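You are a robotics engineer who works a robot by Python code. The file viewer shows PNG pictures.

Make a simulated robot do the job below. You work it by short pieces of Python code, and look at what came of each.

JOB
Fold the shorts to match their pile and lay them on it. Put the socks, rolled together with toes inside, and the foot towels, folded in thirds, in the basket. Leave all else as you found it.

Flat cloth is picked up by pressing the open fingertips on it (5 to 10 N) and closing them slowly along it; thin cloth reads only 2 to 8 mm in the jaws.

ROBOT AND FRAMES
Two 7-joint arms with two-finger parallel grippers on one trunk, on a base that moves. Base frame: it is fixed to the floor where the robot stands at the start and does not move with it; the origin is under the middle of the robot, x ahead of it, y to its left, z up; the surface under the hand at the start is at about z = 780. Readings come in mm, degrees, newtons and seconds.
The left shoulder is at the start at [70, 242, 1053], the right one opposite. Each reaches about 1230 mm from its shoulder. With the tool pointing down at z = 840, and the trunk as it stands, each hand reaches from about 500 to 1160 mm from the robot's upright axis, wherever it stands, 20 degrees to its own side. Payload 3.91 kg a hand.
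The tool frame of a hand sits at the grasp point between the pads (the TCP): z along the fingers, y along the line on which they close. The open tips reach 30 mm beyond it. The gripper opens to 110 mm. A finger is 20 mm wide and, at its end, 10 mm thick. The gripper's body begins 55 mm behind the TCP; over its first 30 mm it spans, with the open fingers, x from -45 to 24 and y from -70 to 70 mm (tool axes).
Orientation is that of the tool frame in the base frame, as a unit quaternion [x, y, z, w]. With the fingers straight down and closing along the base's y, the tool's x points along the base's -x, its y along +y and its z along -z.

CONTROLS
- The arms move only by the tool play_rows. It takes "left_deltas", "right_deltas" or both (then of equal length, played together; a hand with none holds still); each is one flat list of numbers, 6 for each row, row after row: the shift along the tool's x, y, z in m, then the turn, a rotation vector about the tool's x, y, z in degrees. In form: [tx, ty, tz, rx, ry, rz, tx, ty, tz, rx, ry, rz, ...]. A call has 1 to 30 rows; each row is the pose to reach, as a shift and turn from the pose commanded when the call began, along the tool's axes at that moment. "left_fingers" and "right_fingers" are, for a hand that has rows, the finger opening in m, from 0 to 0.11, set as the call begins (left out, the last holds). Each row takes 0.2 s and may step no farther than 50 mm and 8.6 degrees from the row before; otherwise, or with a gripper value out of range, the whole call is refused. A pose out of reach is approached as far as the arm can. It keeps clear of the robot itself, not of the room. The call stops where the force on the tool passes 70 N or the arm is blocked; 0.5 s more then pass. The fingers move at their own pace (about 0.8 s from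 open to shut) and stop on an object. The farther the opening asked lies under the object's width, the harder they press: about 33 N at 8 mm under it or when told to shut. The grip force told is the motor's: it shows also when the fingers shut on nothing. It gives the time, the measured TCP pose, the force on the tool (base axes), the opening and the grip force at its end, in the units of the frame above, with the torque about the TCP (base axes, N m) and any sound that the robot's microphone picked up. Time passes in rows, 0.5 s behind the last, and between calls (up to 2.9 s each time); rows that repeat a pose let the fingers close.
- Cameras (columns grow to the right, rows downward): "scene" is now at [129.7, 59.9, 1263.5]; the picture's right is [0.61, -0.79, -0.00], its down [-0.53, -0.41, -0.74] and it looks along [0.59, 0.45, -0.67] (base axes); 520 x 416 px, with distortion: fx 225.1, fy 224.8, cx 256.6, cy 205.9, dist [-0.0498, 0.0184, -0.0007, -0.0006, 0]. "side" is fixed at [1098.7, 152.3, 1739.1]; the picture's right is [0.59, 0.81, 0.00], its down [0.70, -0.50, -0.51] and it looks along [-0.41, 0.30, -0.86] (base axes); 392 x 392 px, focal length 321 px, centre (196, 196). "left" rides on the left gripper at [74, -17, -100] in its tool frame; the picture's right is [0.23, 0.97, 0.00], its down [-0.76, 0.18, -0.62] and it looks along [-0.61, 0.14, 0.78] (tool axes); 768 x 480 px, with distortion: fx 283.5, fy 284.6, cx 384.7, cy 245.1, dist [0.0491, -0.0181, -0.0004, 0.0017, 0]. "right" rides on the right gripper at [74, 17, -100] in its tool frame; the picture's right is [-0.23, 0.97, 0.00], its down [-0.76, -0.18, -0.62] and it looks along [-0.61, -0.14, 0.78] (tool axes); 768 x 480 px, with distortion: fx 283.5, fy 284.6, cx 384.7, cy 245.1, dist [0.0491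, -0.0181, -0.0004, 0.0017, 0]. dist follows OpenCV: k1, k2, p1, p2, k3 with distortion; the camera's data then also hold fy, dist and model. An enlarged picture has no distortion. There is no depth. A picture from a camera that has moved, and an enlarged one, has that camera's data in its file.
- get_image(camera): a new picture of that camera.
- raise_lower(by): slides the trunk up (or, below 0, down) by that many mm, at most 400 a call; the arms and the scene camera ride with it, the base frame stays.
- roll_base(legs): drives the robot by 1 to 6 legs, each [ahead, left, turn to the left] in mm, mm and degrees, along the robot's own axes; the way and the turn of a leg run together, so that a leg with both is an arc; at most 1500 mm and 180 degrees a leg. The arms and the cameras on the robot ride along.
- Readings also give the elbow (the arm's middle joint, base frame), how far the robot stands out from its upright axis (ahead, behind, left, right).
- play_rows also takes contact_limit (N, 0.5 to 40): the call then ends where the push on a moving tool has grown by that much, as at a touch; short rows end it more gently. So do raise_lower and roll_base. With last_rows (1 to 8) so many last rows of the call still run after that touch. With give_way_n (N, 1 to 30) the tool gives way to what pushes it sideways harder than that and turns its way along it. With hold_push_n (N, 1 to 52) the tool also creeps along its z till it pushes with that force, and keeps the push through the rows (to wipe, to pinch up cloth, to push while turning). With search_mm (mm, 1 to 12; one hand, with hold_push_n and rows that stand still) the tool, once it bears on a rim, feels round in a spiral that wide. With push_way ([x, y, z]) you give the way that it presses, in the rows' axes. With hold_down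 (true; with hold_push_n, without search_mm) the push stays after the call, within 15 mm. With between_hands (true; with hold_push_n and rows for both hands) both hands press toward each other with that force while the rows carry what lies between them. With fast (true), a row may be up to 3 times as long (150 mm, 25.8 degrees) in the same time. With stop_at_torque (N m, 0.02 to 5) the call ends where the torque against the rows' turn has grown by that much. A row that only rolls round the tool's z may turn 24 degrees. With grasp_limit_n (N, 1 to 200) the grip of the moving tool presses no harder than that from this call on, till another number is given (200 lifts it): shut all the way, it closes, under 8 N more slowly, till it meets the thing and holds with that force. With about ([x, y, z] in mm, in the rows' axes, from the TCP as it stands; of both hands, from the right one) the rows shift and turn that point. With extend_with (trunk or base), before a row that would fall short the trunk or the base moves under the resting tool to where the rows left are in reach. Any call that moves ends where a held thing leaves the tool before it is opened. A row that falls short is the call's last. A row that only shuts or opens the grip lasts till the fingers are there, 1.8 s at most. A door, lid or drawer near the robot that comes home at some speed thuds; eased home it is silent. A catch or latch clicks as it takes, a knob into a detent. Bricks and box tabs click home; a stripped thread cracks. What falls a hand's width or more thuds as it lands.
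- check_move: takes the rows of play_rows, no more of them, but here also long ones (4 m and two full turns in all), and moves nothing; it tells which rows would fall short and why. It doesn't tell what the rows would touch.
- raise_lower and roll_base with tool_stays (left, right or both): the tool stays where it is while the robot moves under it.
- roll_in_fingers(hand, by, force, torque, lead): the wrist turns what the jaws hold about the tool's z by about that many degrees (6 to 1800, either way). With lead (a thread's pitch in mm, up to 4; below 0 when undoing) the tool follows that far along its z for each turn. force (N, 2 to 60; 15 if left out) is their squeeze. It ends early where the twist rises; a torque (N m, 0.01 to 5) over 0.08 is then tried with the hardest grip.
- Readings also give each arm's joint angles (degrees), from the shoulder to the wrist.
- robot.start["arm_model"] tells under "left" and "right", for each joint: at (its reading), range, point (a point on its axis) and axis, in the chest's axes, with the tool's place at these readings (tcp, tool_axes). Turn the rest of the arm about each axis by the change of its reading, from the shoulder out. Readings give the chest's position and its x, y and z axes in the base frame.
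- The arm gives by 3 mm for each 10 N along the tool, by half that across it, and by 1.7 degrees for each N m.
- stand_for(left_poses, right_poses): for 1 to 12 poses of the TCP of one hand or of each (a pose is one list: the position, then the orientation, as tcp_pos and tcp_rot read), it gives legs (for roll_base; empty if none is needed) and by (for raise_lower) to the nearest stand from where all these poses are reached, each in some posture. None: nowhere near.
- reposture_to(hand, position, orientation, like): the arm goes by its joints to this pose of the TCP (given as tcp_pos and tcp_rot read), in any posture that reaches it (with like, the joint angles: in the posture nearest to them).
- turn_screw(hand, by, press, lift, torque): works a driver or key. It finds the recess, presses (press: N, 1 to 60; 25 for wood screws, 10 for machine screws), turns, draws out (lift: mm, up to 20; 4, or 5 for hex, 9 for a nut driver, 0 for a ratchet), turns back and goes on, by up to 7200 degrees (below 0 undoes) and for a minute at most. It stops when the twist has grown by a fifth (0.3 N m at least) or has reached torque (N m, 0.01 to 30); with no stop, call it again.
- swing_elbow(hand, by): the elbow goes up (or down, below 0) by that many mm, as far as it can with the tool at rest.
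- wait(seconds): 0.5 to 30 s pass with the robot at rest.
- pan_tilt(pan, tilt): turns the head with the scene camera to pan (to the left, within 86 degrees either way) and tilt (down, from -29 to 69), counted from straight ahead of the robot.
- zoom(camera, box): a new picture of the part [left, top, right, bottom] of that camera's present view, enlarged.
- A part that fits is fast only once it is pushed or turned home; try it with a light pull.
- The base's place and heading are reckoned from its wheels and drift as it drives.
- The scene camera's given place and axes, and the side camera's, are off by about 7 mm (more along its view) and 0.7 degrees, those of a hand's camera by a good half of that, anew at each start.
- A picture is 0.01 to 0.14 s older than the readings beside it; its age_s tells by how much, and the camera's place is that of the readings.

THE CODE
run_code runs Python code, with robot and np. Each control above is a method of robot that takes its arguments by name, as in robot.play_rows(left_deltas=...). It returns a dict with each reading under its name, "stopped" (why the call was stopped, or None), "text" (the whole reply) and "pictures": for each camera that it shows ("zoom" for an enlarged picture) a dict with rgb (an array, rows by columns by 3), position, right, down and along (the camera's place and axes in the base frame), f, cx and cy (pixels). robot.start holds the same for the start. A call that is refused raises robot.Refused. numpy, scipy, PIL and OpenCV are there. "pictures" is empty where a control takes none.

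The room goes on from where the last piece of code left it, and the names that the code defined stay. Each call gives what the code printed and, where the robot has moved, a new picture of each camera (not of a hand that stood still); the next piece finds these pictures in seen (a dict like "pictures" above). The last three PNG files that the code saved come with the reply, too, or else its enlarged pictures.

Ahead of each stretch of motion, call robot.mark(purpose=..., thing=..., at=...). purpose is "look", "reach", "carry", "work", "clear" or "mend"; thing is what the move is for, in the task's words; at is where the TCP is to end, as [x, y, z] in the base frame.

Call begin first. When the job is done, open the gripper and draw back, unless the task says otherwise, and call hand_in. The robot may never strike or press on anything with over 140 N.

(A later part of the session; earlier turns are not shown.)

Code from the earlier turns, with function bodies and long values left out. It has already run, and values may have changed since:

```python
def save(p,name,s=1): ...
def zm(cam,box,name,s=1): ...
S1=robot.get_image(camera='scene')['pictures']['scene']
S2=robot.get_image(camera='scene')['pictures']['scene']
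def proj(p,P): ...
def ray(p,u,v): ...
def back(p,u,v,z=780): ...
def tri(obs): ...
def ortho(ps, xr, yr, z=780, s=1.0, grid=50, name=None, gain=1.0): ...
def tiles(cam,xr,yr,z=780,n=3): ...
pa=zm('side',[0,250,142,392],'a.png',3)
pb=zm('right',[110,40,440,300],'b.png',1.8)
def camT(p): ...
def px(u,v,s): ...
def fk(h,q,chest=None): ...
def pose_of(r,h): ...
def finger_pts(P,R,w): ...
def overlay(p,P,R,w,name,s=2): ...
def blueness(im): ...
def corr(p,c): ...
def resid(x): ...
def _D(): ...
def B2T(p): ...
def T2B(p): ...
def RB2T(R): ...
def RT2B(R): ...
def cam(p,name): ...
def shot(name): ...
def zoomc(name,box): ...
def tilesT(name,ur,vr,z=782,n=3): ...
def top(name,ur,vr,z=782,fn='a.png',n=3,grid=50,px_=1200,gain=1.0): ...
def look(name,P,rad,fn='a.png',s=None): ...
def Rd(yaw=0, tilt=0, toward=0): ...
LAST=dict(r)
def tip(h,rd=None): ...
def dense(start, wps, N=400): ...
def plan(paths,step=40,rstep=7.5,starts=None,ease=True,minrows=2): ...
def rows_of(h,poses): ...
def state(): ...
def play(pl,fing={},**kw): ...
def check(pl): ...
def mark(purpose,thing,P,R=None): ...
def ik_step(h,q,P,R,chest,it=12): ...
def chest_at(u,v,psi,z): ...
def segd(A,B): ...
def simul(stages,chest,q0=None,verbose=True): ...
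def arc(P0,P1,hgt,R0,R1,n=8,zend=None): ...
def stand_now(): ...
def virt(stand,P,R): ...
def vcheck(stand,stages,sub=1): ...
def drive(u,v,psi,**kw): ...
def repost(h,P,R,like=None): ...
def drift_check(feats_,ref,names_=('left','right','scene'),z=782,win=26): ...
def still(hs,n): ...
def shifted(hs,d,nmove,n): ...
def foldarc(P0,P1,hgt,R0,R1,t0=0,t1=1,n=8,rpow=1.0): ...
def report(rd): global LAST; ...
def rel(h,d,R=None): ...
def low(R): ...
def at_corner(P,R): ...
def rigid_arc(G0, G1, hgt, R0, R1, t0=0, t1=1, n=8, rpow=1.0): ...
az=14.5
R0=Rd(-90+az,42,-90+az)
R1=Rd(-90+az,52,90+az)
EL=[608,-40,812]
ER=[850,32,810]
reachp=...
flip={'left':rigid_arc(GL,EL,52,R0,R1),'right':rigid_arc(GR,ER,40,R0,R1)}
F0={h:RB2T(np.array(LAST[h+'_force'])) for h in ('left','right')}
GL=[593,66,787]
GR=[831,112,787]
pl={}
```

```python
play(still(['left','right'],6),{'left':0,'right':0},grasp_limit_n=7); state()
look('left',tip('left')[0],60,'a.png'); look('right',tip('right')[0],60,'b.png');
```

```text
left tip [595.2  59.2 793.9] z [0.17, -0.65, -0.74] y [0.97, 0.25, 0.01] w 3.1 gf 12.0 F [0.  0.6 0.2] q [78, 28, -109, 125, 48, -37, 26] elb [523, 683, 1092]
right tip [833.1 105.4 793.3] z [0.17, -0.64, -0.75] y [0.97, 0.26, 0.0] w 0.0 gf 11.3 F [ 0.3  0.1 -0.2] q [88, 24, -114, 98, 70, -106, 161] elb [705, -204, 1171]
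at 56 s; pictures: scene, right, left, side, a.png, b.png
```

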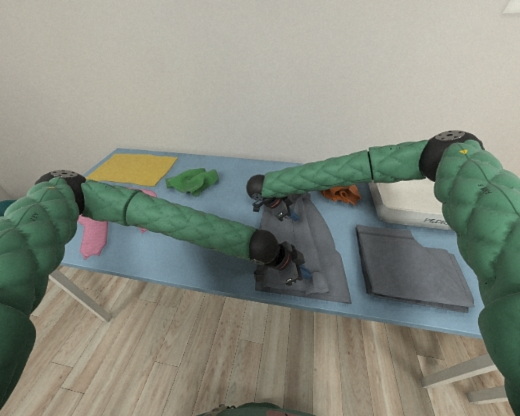

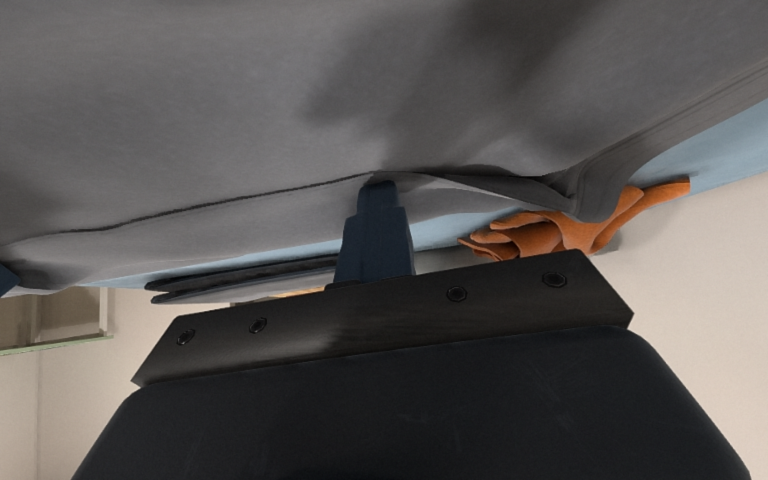

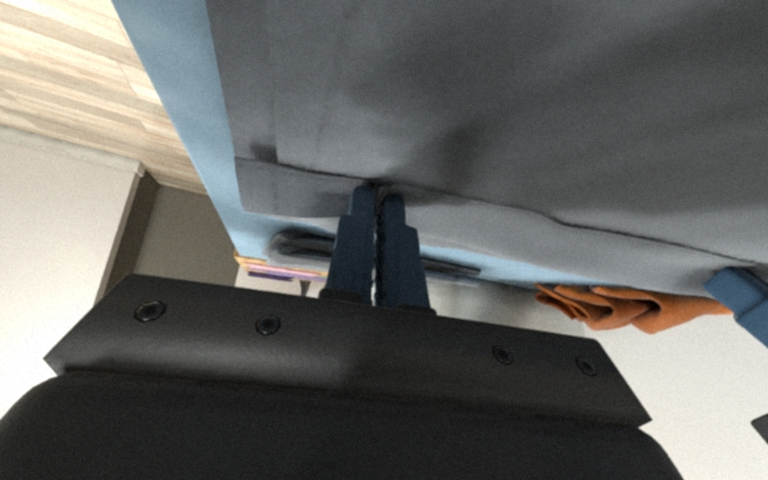

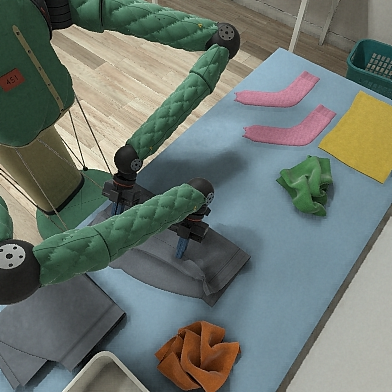

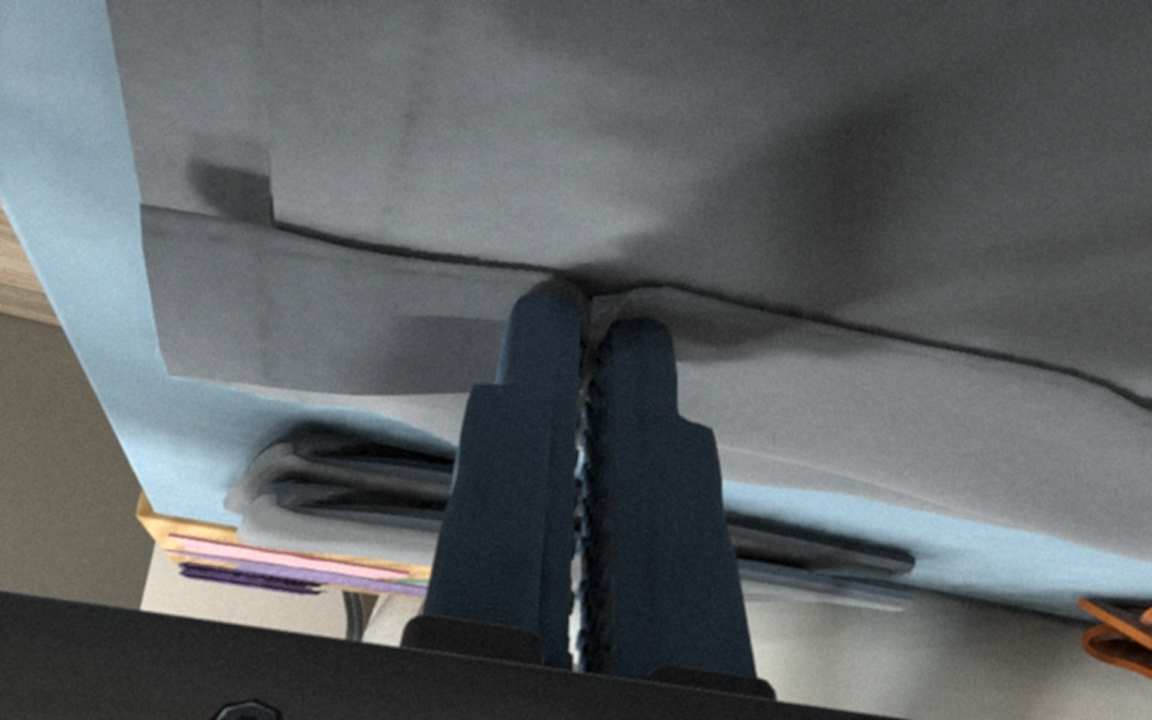

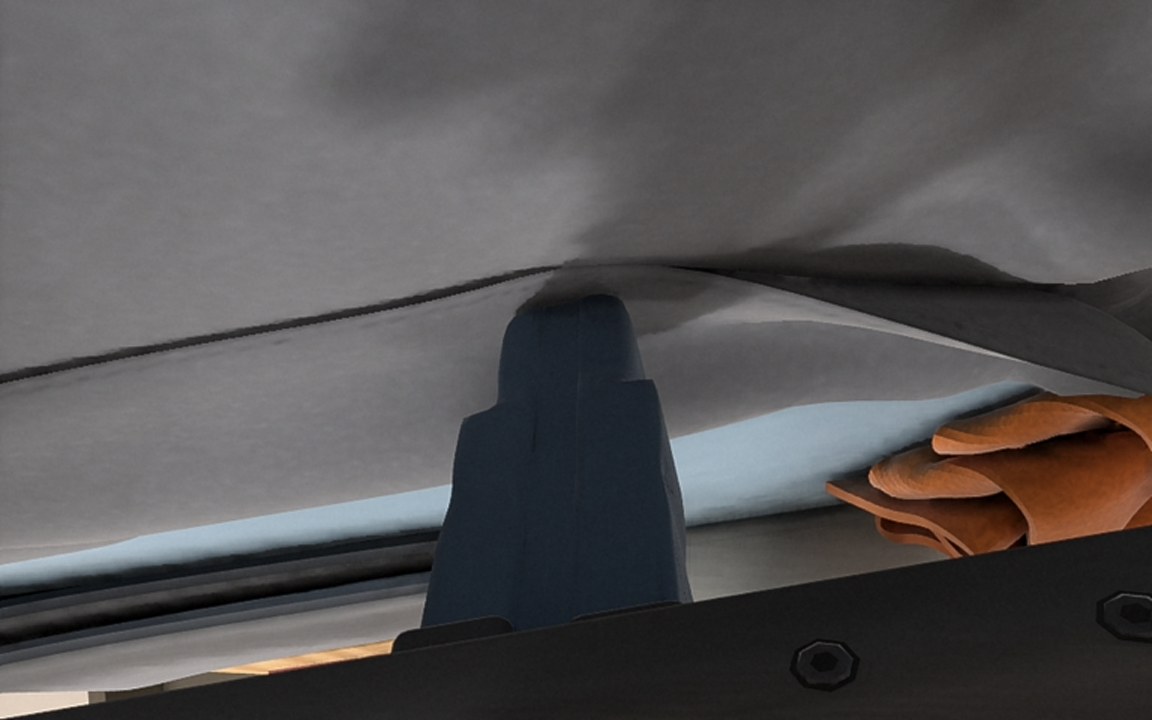

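```python
T=at_corner([830,110,784.8],R0)
play({'right':[(T+[0,0,11],R0)]*2})
play({'right':[(T+[0,0,11],R0)]*3+[(T+[0,0,5],R0),(T,R0),(T,R0),(T,R0)]},{'right':42},grasp_limit_n=200)
print(RB2T(np.array(LAST['right_force']))-F0['right'],tip('right')[0])
play({'right':[(tip('right')[0],R0)]*6},{'right':0},grasp_limit_n=7); state()
look('right',tip('right')[0],60,'b.png');
```

```text
[-0.2  0.3  2.9] [832.  103.7 792.7]
left tip [595.1  59.2 793.9] z [0.17, -0.65, -0.74] y [0.97, 0.25, 0.01] w 3.1 gf 11.6 F [-0.2  0.7  0.1] q [78, 28, -109, 125, 48, -37, 26] elb [523, 683, 1092]
right tip [831.1 103.7 792.8] z [0.17, -0.65, -0.74] y [0.97, 0.25, -0.01] w 23.7 gf 1.0 F [0.4 0.3 1.7] q [88, 24, -114, 97, 70, -106, 161] elb [704, -203, 1172]
at 60 s; pictures: scene, right, side, b.png
```

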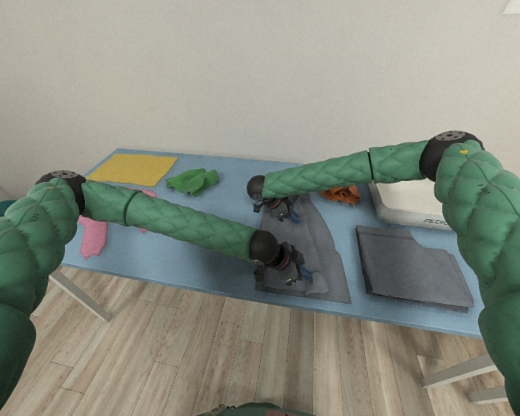

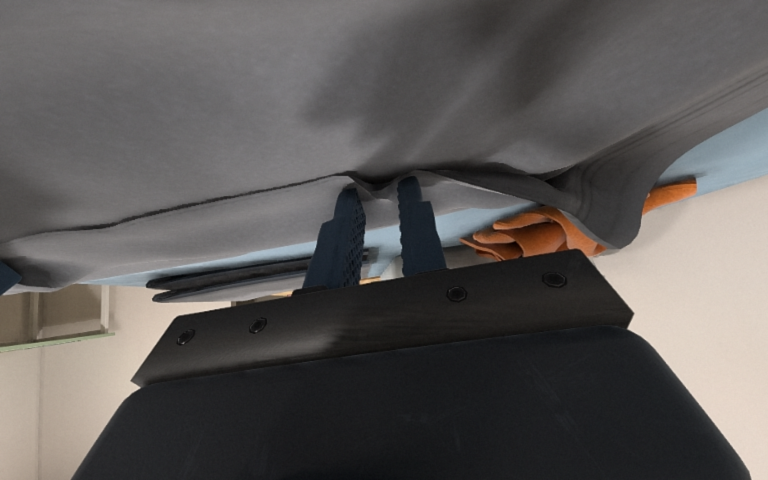

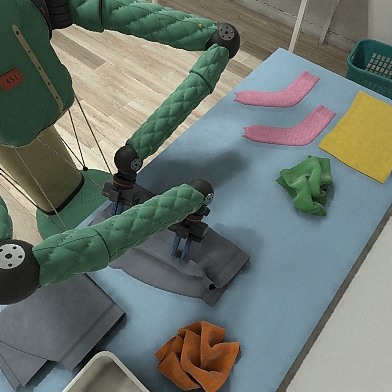

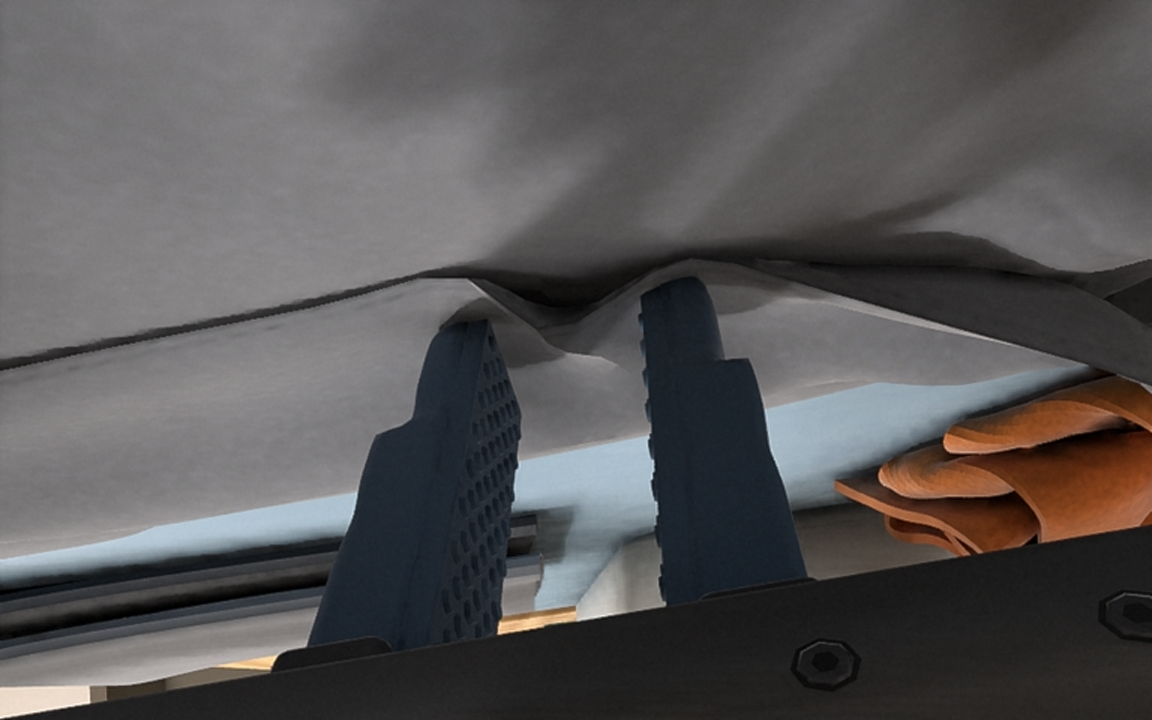

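```python
def settle(hs,maxn=5):
    for i in range(maxn):
        w0=[LAST[h+'_gripper_width'] for h in hs]
        report(robot.wait(seconds=0.6))
        if all(abs(LAST[h+'_gripper_width']-w)<1.0 or LAST[h+'_gripper_force']>6 for h,w in zip(hs,w0)): break
settle(['right']); state()
look('right',tip('right')[0],60,'b.png');
```

```text
left tip [595.3  59.3 794. ] z [0.17, -0.65, -0.74] y [0.97, 0.25, 0.01] w 3.1 gf 11.4 F [1.3 0.9 0.3] q [78, 28, -109, 125, 48, -37, 26] elb [522, 683, 1092]
right tip [830.8 103.4 792.8] z [0.16, -0.65, -0.75] y [0.97, 0.25, -0.01] w 4.0 gf 8.1 F [-2.1 -0.   2. ] q [88, 25, -114, 98, 71, -106, 161] elb [704, -205, 1171]
at 63 s; pictures: scene, right, side, b.png
```

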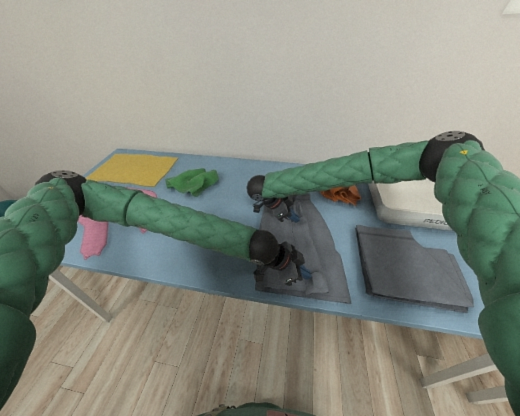

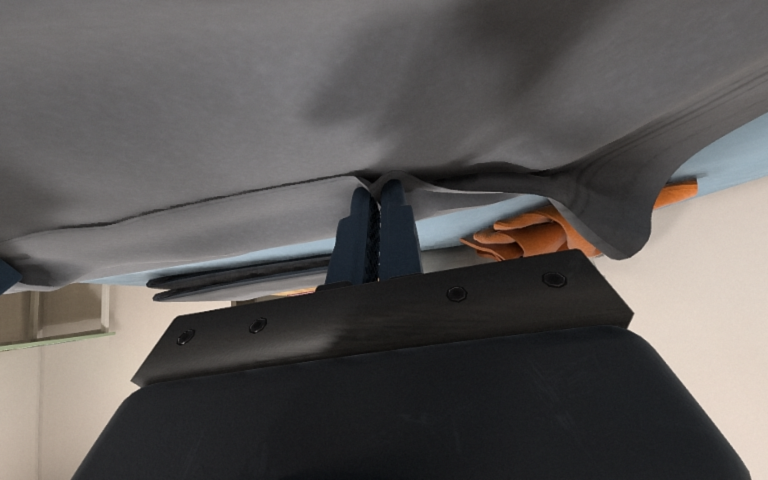

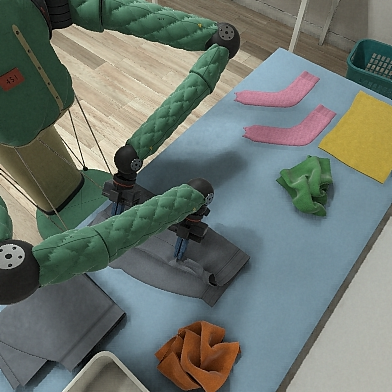

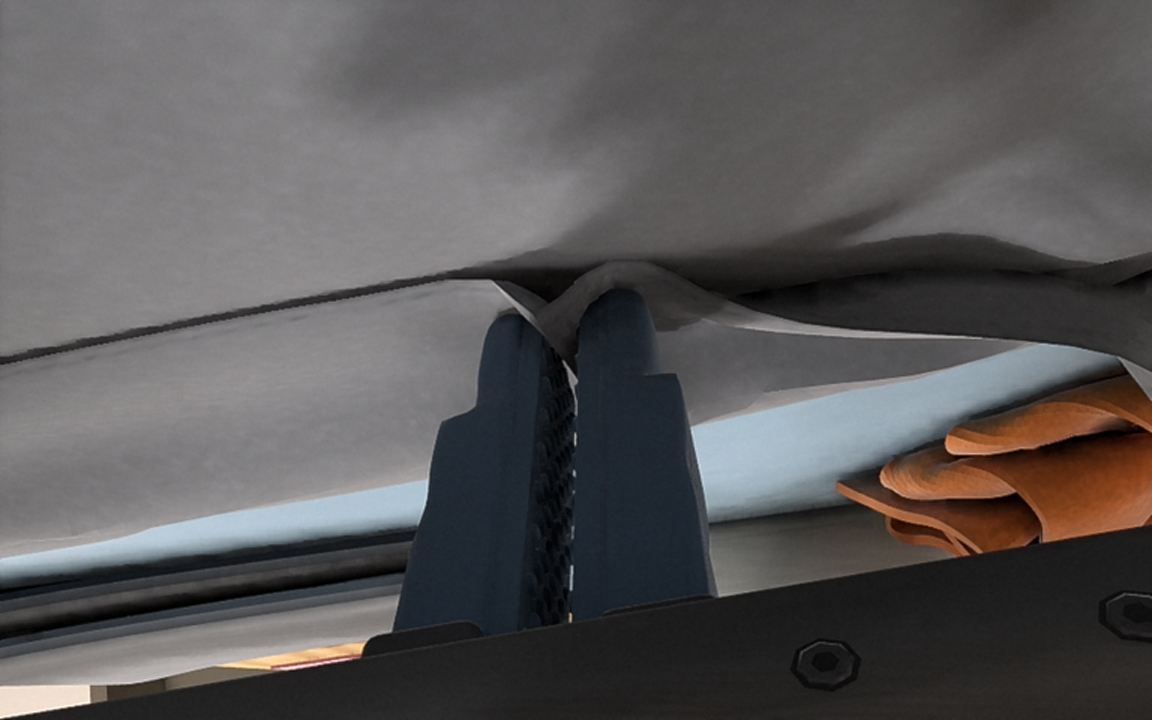

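```python
R1=Rd(-90+az,50,90+az)
GLn=tip('left')[0]+low(R0); GRn=tip('right')[0]+low(R0)
flip={'left':rigid_arc(GLn,[610,-38,811],50,R0,R1),'right':rigid_arc(GRn,[852,28,809],36,R0,R1)}
mark('mend','shorts',flip['left'][-1][0],R1)
play(plan(flip,step=25,rstep=6.5),grasp_limit_n=20); state()
look('scene',[750,120,790],300,'a.png'); top('side',(480,1060),(-150,400),fn='b.png',px_=900);
```

```text
left tip [612.6 -44.8 803.8] z [-0.19, 0.75, -0.64] y [0.97, 0.24, 0.0] w 3.0 gf 19.6 F [7.5 3.8 3.3] q [92, -22, -120, 80, 109, -108, 13] elb [611, 228, 1200]
right tip [851.9  20.2 800. ] z [-0.2, 0.74, -0.65] y [0.96, 0.26, 0.0] w 3.8 gf 18.8 F [-7.9 -2.1  2.3] q [65, 57, -83, 95, 124, -56, 102] elb [539, -479, 1071]
b.png scale 1.636
at 67 s; pictures: scene, right, left, side, a.png, b.png
```

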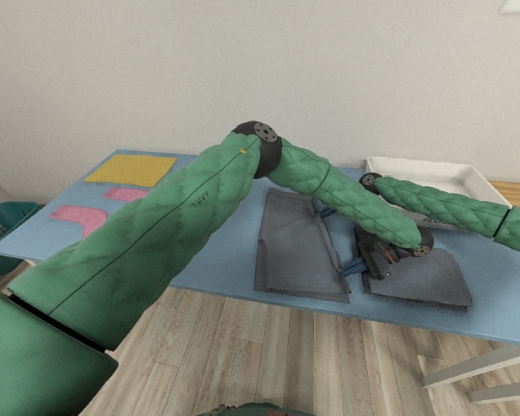

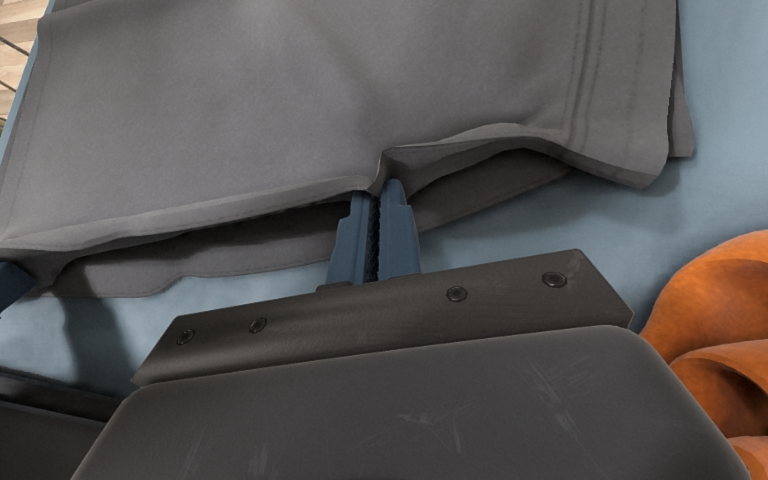

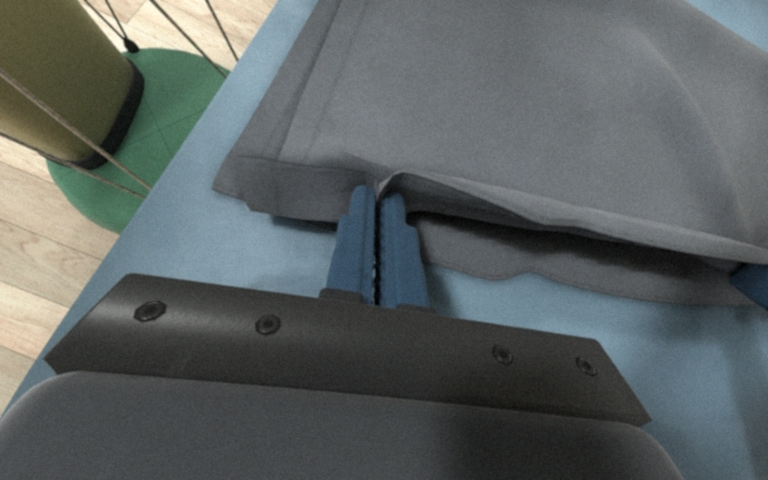

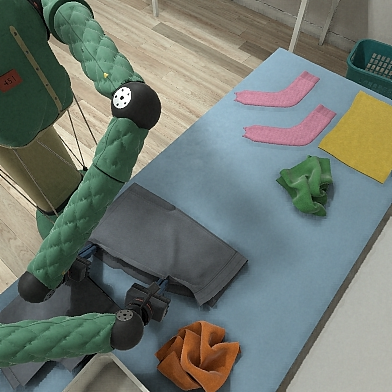

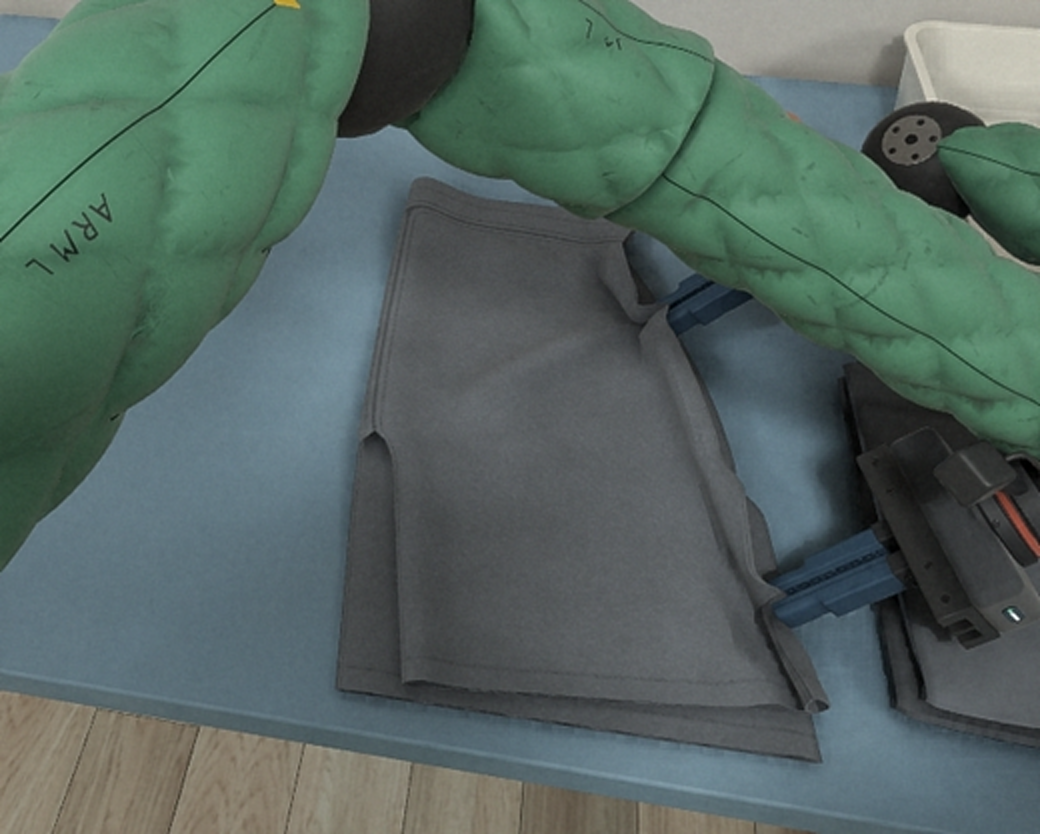

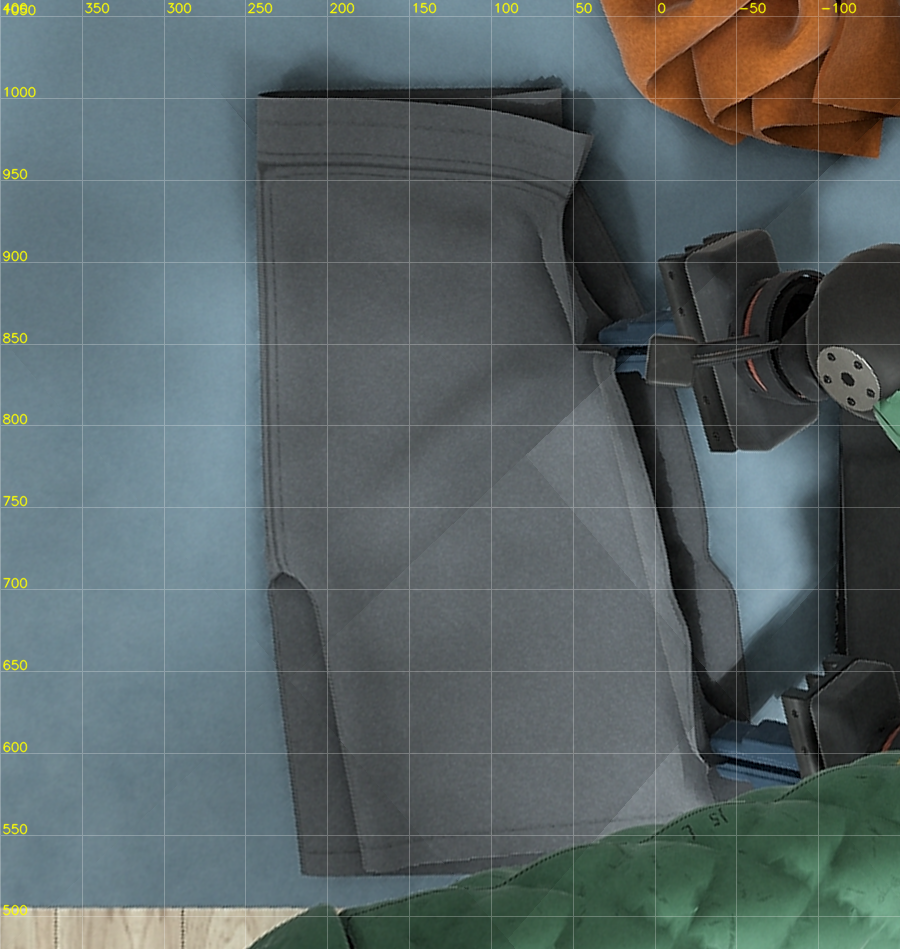

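```python
mark('clear','shorts',tip('left')[0]+[10,-40,70],R1)
pl={h:[rel(h,[0,0,0]),rel(h,[0,-1,0]),rel(h,[1,-5,1]),rel(h,[4,-16,6]),rel(h,[7,-28,22]),rel(h,[9,-36,45]),rel(h,[10,-40,68])] for h in ('left','right')}
play(pl,{'left':44,'right':44},grasp_limit_n=200); state()
look('scene',[750,120,790],300,'a.png'); top('side',(480,1060),(-150,400),fn='b.png',px_=900); look('scene',[580,180,790],90,'c.png');
```

```text
> left hand out of reach, approached as far as the arm can: row 6 (row 6: the arm would meet the robot's body; short by 17.0 mm and 0.0 degrees)
left tip [618.2 -74.8 832.2] z [-0.19, 0.74, -0.64] y [0.97, 0.25, -0.01] w 43.9 gf 0.1 F [0.5 1.7 3.1] q [89, -23, -114, 77, 106, -115, 14] elb [609, 225, 1179]
right tip [862.1 -14.4 845.5] z [-0.19, 0.74, -0.64] y [0.97, 0.25, 0.01] w 43.6 gf 0.1 F [-0.8 -0.2  0.1] q [66, 60, -80, 96, 126, -60, 102] elb [524, -498, 1090]
b.png scale 1.636
at 71 s; pictures: scene, right, left, side, a.png, b.png, c.png
```

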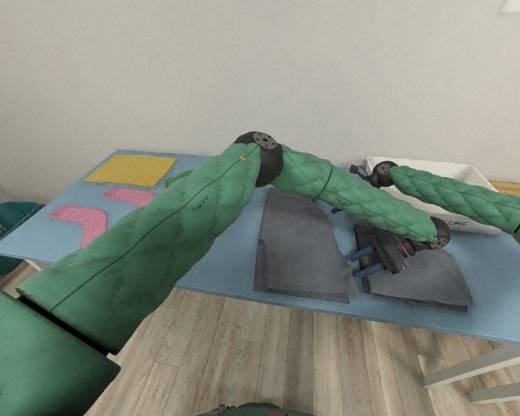

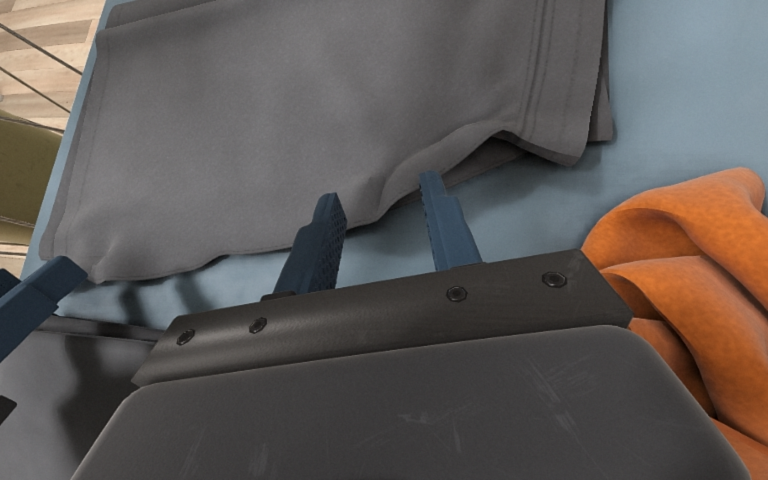

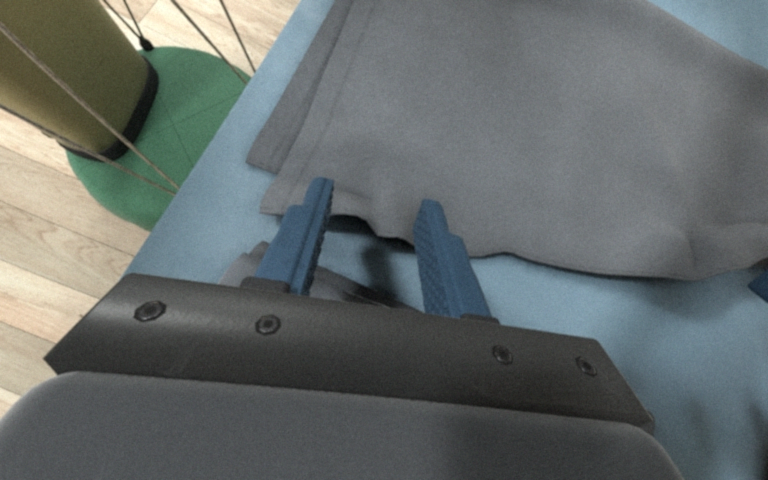

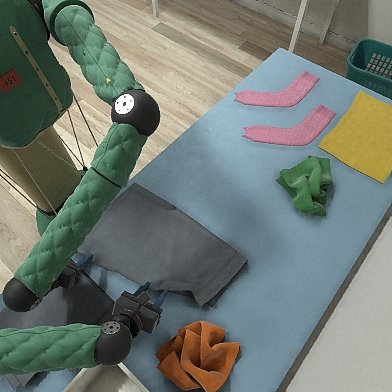

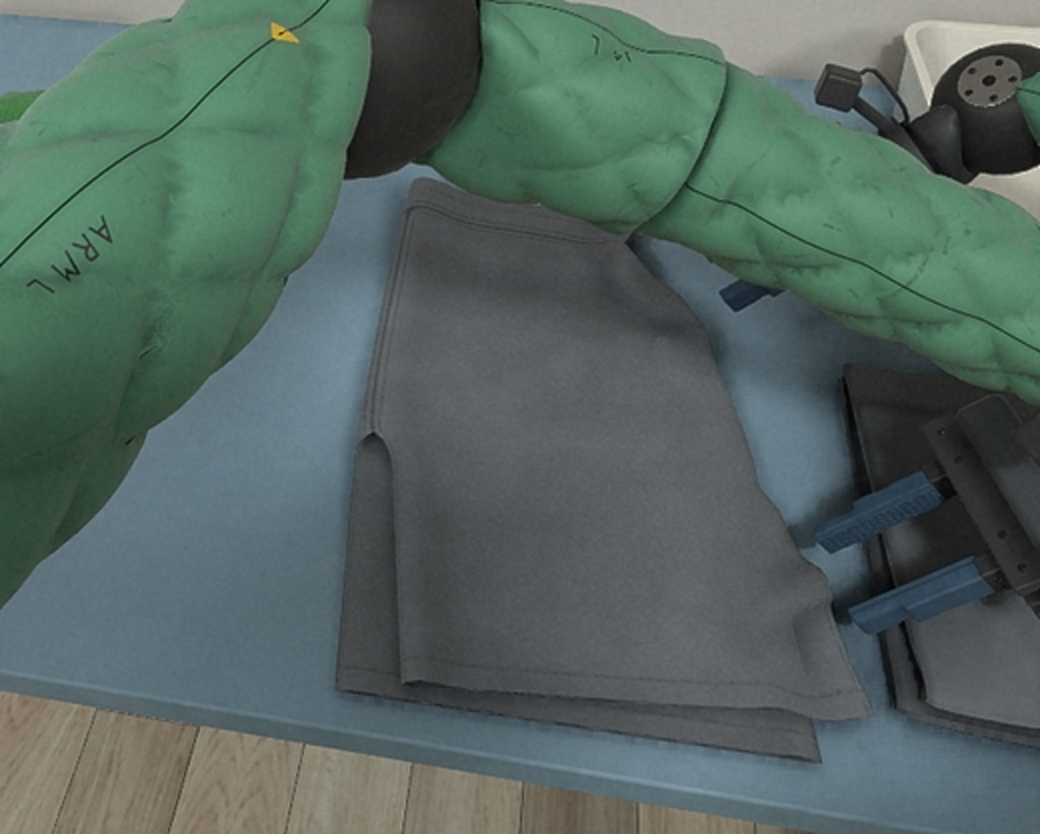

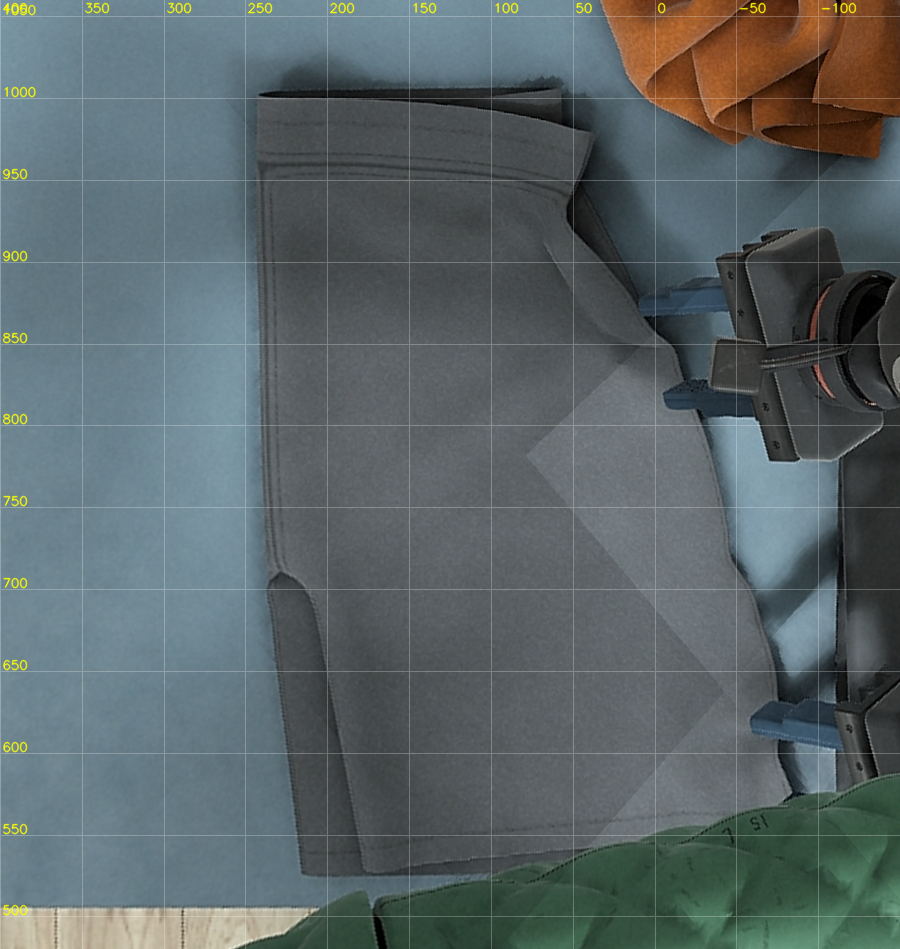

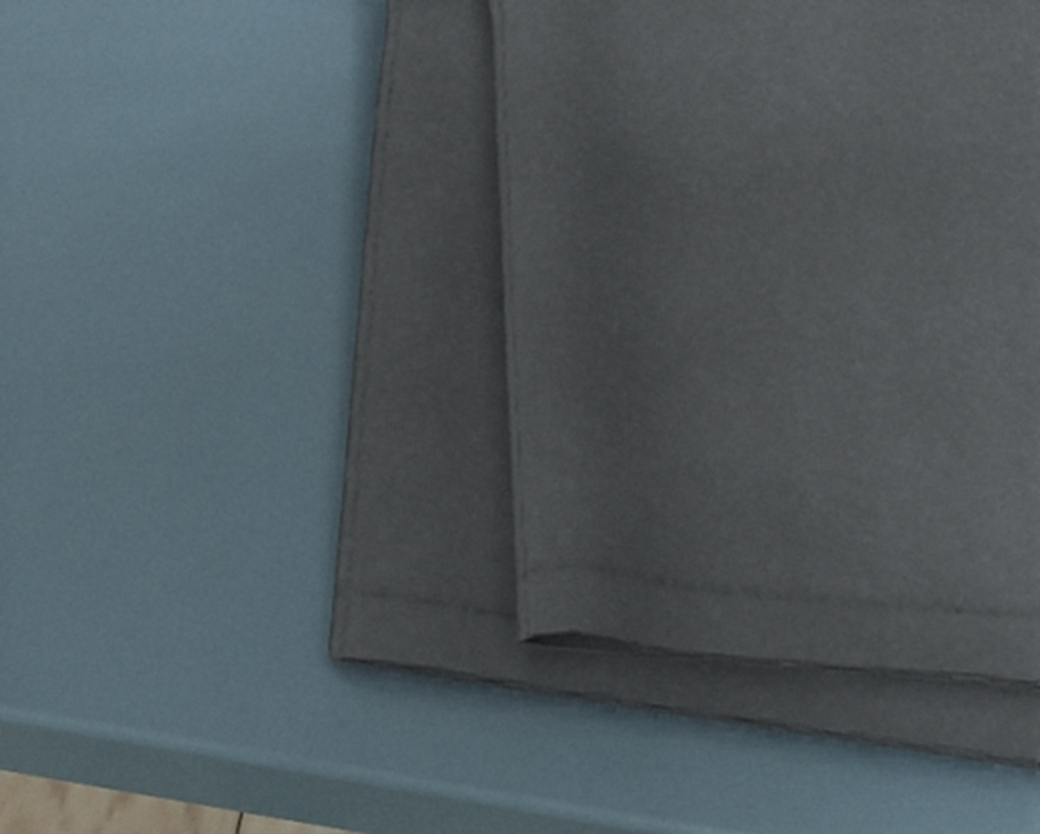

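```python
for nm,obs in dict(nl=[(pa,'side',520,50,3),(pb,'right',780,62,1.8),(S1,'scene',330,778,2.5)],wl=[(pa,'side',1035,517,3),(pb,'right',1170,680,1.8),(S1,'scene',232,655,2.5)],wr=[(pa,'side',583,1015,3),(pb,'right',825,812,1.8),(S1,'scene',375,582,2.5)],nr=[(pb,'right',203,458,1.8),(S1,'scene',542,635,2.5)],hem=[(pa,'side',190,1135,3),(S1,'scene',462,573,2.5)],bnl=[(pa,'side',872,840,3),(S1,'scene',288,572,2.5),(S2,'scene',705,797,2.5)]).items():
    X,res=tri([(cam(p,n),*px(u,v,s)) for p,n,u,v,s in obs]); print(nm,X,np.array(res))
RL,RR=Rd(-90),Rd(90)
def both(f): return {'left':f(185,-90),'right':f(0,90)}
stg2=[('reach2',{'left':[([660,40,900],Rd(-85,15,90)),([725,175,860],RL),([732,185,795],RL)],'right':[([850,-30,930],Rd(-20,15,90)),([745,-5,870],Rd(80)),([732,0,795],RR)]}),
 ('lift',both(lambda v,y:[([732,v,1100],Rd(y)),([835,v-357,1100],Rd(y))])),
 ('lay',both(lambda v,y:[([765,v-357,975],Rd(y,10,0)),([590,v-357,815],Rd(y,45,0))]))]
vcheck(stand_now(),stg2); simul(stg2,chest_at(*stand_now()));
for s in [(20,-40,0,1203),(0,0,0,1203)]: print(s); simul(stg2,chest_at(*s),q0={'left':[70,30,-90,110,80,-90,0],'right':[70,30,-90,110,80,-90,60]})
```

```text
nl [ 562.9 -123.8  799.9] [2.1 1.7 2.2]
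wl [ 829.8 -113.6  797.8] [1.3 3.4 3.3]
wr [ 831.9 -304.   799.6] [3.  4.9 2.3]
nr [ 568.  -397.5  797. ] [0.8 0.8]
hem [ 762.6 -405.9  796.4] [0.3 0.3]
bnl [ 873.2 -215.5  850.3] [5.7 2.2 7.1]
7 rows
check: right hand would fall short: row 7 (row 7: joint 5, 7 at its end (1 is at the shoulder); short by 15.0 mm and 23.0 degrees; another posture of the arm reaches the last pose; with extend_with the robot looks for a place from which the rows are in reach)
reach2 rows 26 err {'left': 0, 'right': 0} gap 136 elbz 938 {'left': [57, 22, -72, 104, 62, -101, -25], 'right': [80, 55, -100, 118, 76, -77, -15]}
lift rows 18 err {'left': 0, 'right': 0} gap 185 elbz 954 {'left': [90, -17, -76, 61, 83, -102, -22], 'right': [111, 78, -103, 101, 96, -98, -57]}
lay rows 12 err {'left': 0, 'right': 0} gap 185 elbz 1008 {'left': [68, -13, -104, 105, 25, -103, 18], 'right': [77, 110, -117, 139, 9, -40, -10]}
(20, -40, 0, 1203)
reach2 rows 24 err {'left': 0, 'right': 0} gap 17 elbz 1044 {'left': [70, 50, -86, 108, 74, -84, -31], 'right': [72, 25, -89, 100, 73, -87, -14]}
lift rows 18 err {'left': 0, 'right': 0} gap 185 elbz 1067 {'left': [96, 12, -87, 81, 96, -95, -21], 'right': [99, 51, -90, 95, 96, -97, -45]}
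lay rows 12 err {'left': 0, 'right': 0} gap 185 elbz 1094 {'left': [79, 12, -110, 123, 28, -98, 28], 'right': [53, 75, -87, 141, 12, -66, -6]}
(0, 0, 0, 1203)
reach2 rows 25 err {'left': 0, 'right': 0} gap 16 elbz 1044 {'left': [70, 45, -85, 105, 74, -85, -30], 'right': [72, 28, -88, 99, 74, -87, -18]}
lift rows 18 err {'left': 0, 'right': 0} gap 185 elbz 1069 {'left': [96, 7, -87, 74, 96, -95, -23], 'right': [99, 52, -90, 91, 96, -97, -50]}
lay rows 12 err {'left': 0, 'right': 0} gap 185 elbz 1096 {'left': [79, 8, -109, 118, 30, -97, 26], 'right': [53, 79, -85, 138, 15, -60, -9]}
at 71 s; pictures: scene, side
```

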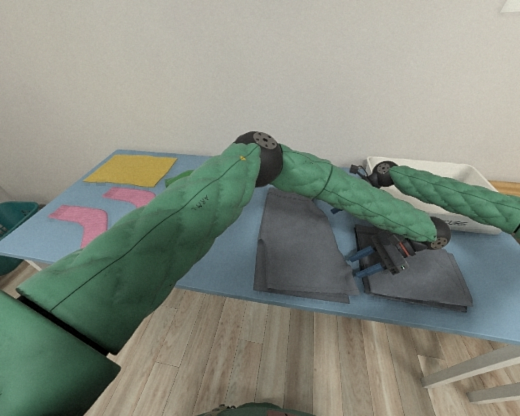

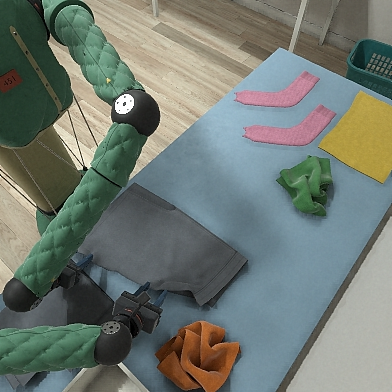

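```python
def pinch(hs,push=7,shift=None,n0=5,n1=8,lim=7,way=None):
    kw={} if way is None else {'push_way':[float(x) for x in way]}
    play(still(hs,n0),hold_push_n=push,**kw)
    pl=still(hs,n1) if shift is None else shifted(hs,shift,6,n1)
    play(pl,{h:0 for h in hs},hold_push_n=push,grasp_limit_n=lim,**kw)
    for i in range(3):
        if all(LAST[h+'_gripper_force']>5.5 and LAST[h+'_gripper_width']<22 for h in hs): break
        play(still(hs,5),hold_push_n=push,**kw)
    state()
mark('reach','shorts',[732,185,785])
play(plan(stg2[0][1]),{'left':64,'right':64},grasp_limit_n=200); state()
pinch(['left','right'],push=9,n1=12)
look('left',tip('left')[0],80,'a.png'); look('right',tip('right')[0],80,'b.png'); look('scene',[750,100,790],260,'c.png');
```

```text
left tip [732.4 185.8 795.4] z [0.0, 0.01, -1.0] y [1.0, -0.0, 0.0] w 64.0 gf 0.1 F [ 0.1  0.3 -0.2] q [88, 22, -108, 106, 82, -73, -15] elb [564, 636, 1174]
right tip [733.    0.1 795. ] z [0.0, -0.0, -1.0] y [-1.0, 0.0, -0.0] w 63.6 gf 0.0 F [-0.1 -0.2 -0.1] q [76, 56, -95, 120, 74, -80, -14] elb [567, -464, 1122]
left tip [733.8 185.  784.4] z [0.01, 0.0, -1.0] y [1.0, -0.0, 0.01] w 16.8 gf 4.9 F [ 1.5  0.3 10.5] q [87, 22, -108, 105, 81, -73, -15] elb [565, 634, 1164]
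right tip [733.4   0.6 784. ] z [0.0, -0.0, -1.0] y [-1.0, 0.0, -0.0] w 15.1 gf 4.5 F [-0.9  0.3  8.8] q [75, 55, -95, 119, 73, -79, -14] elb [567, -462, 1115]
at 89 s; pictures: scene, right, left, side, a.png, b.png, c.png
```

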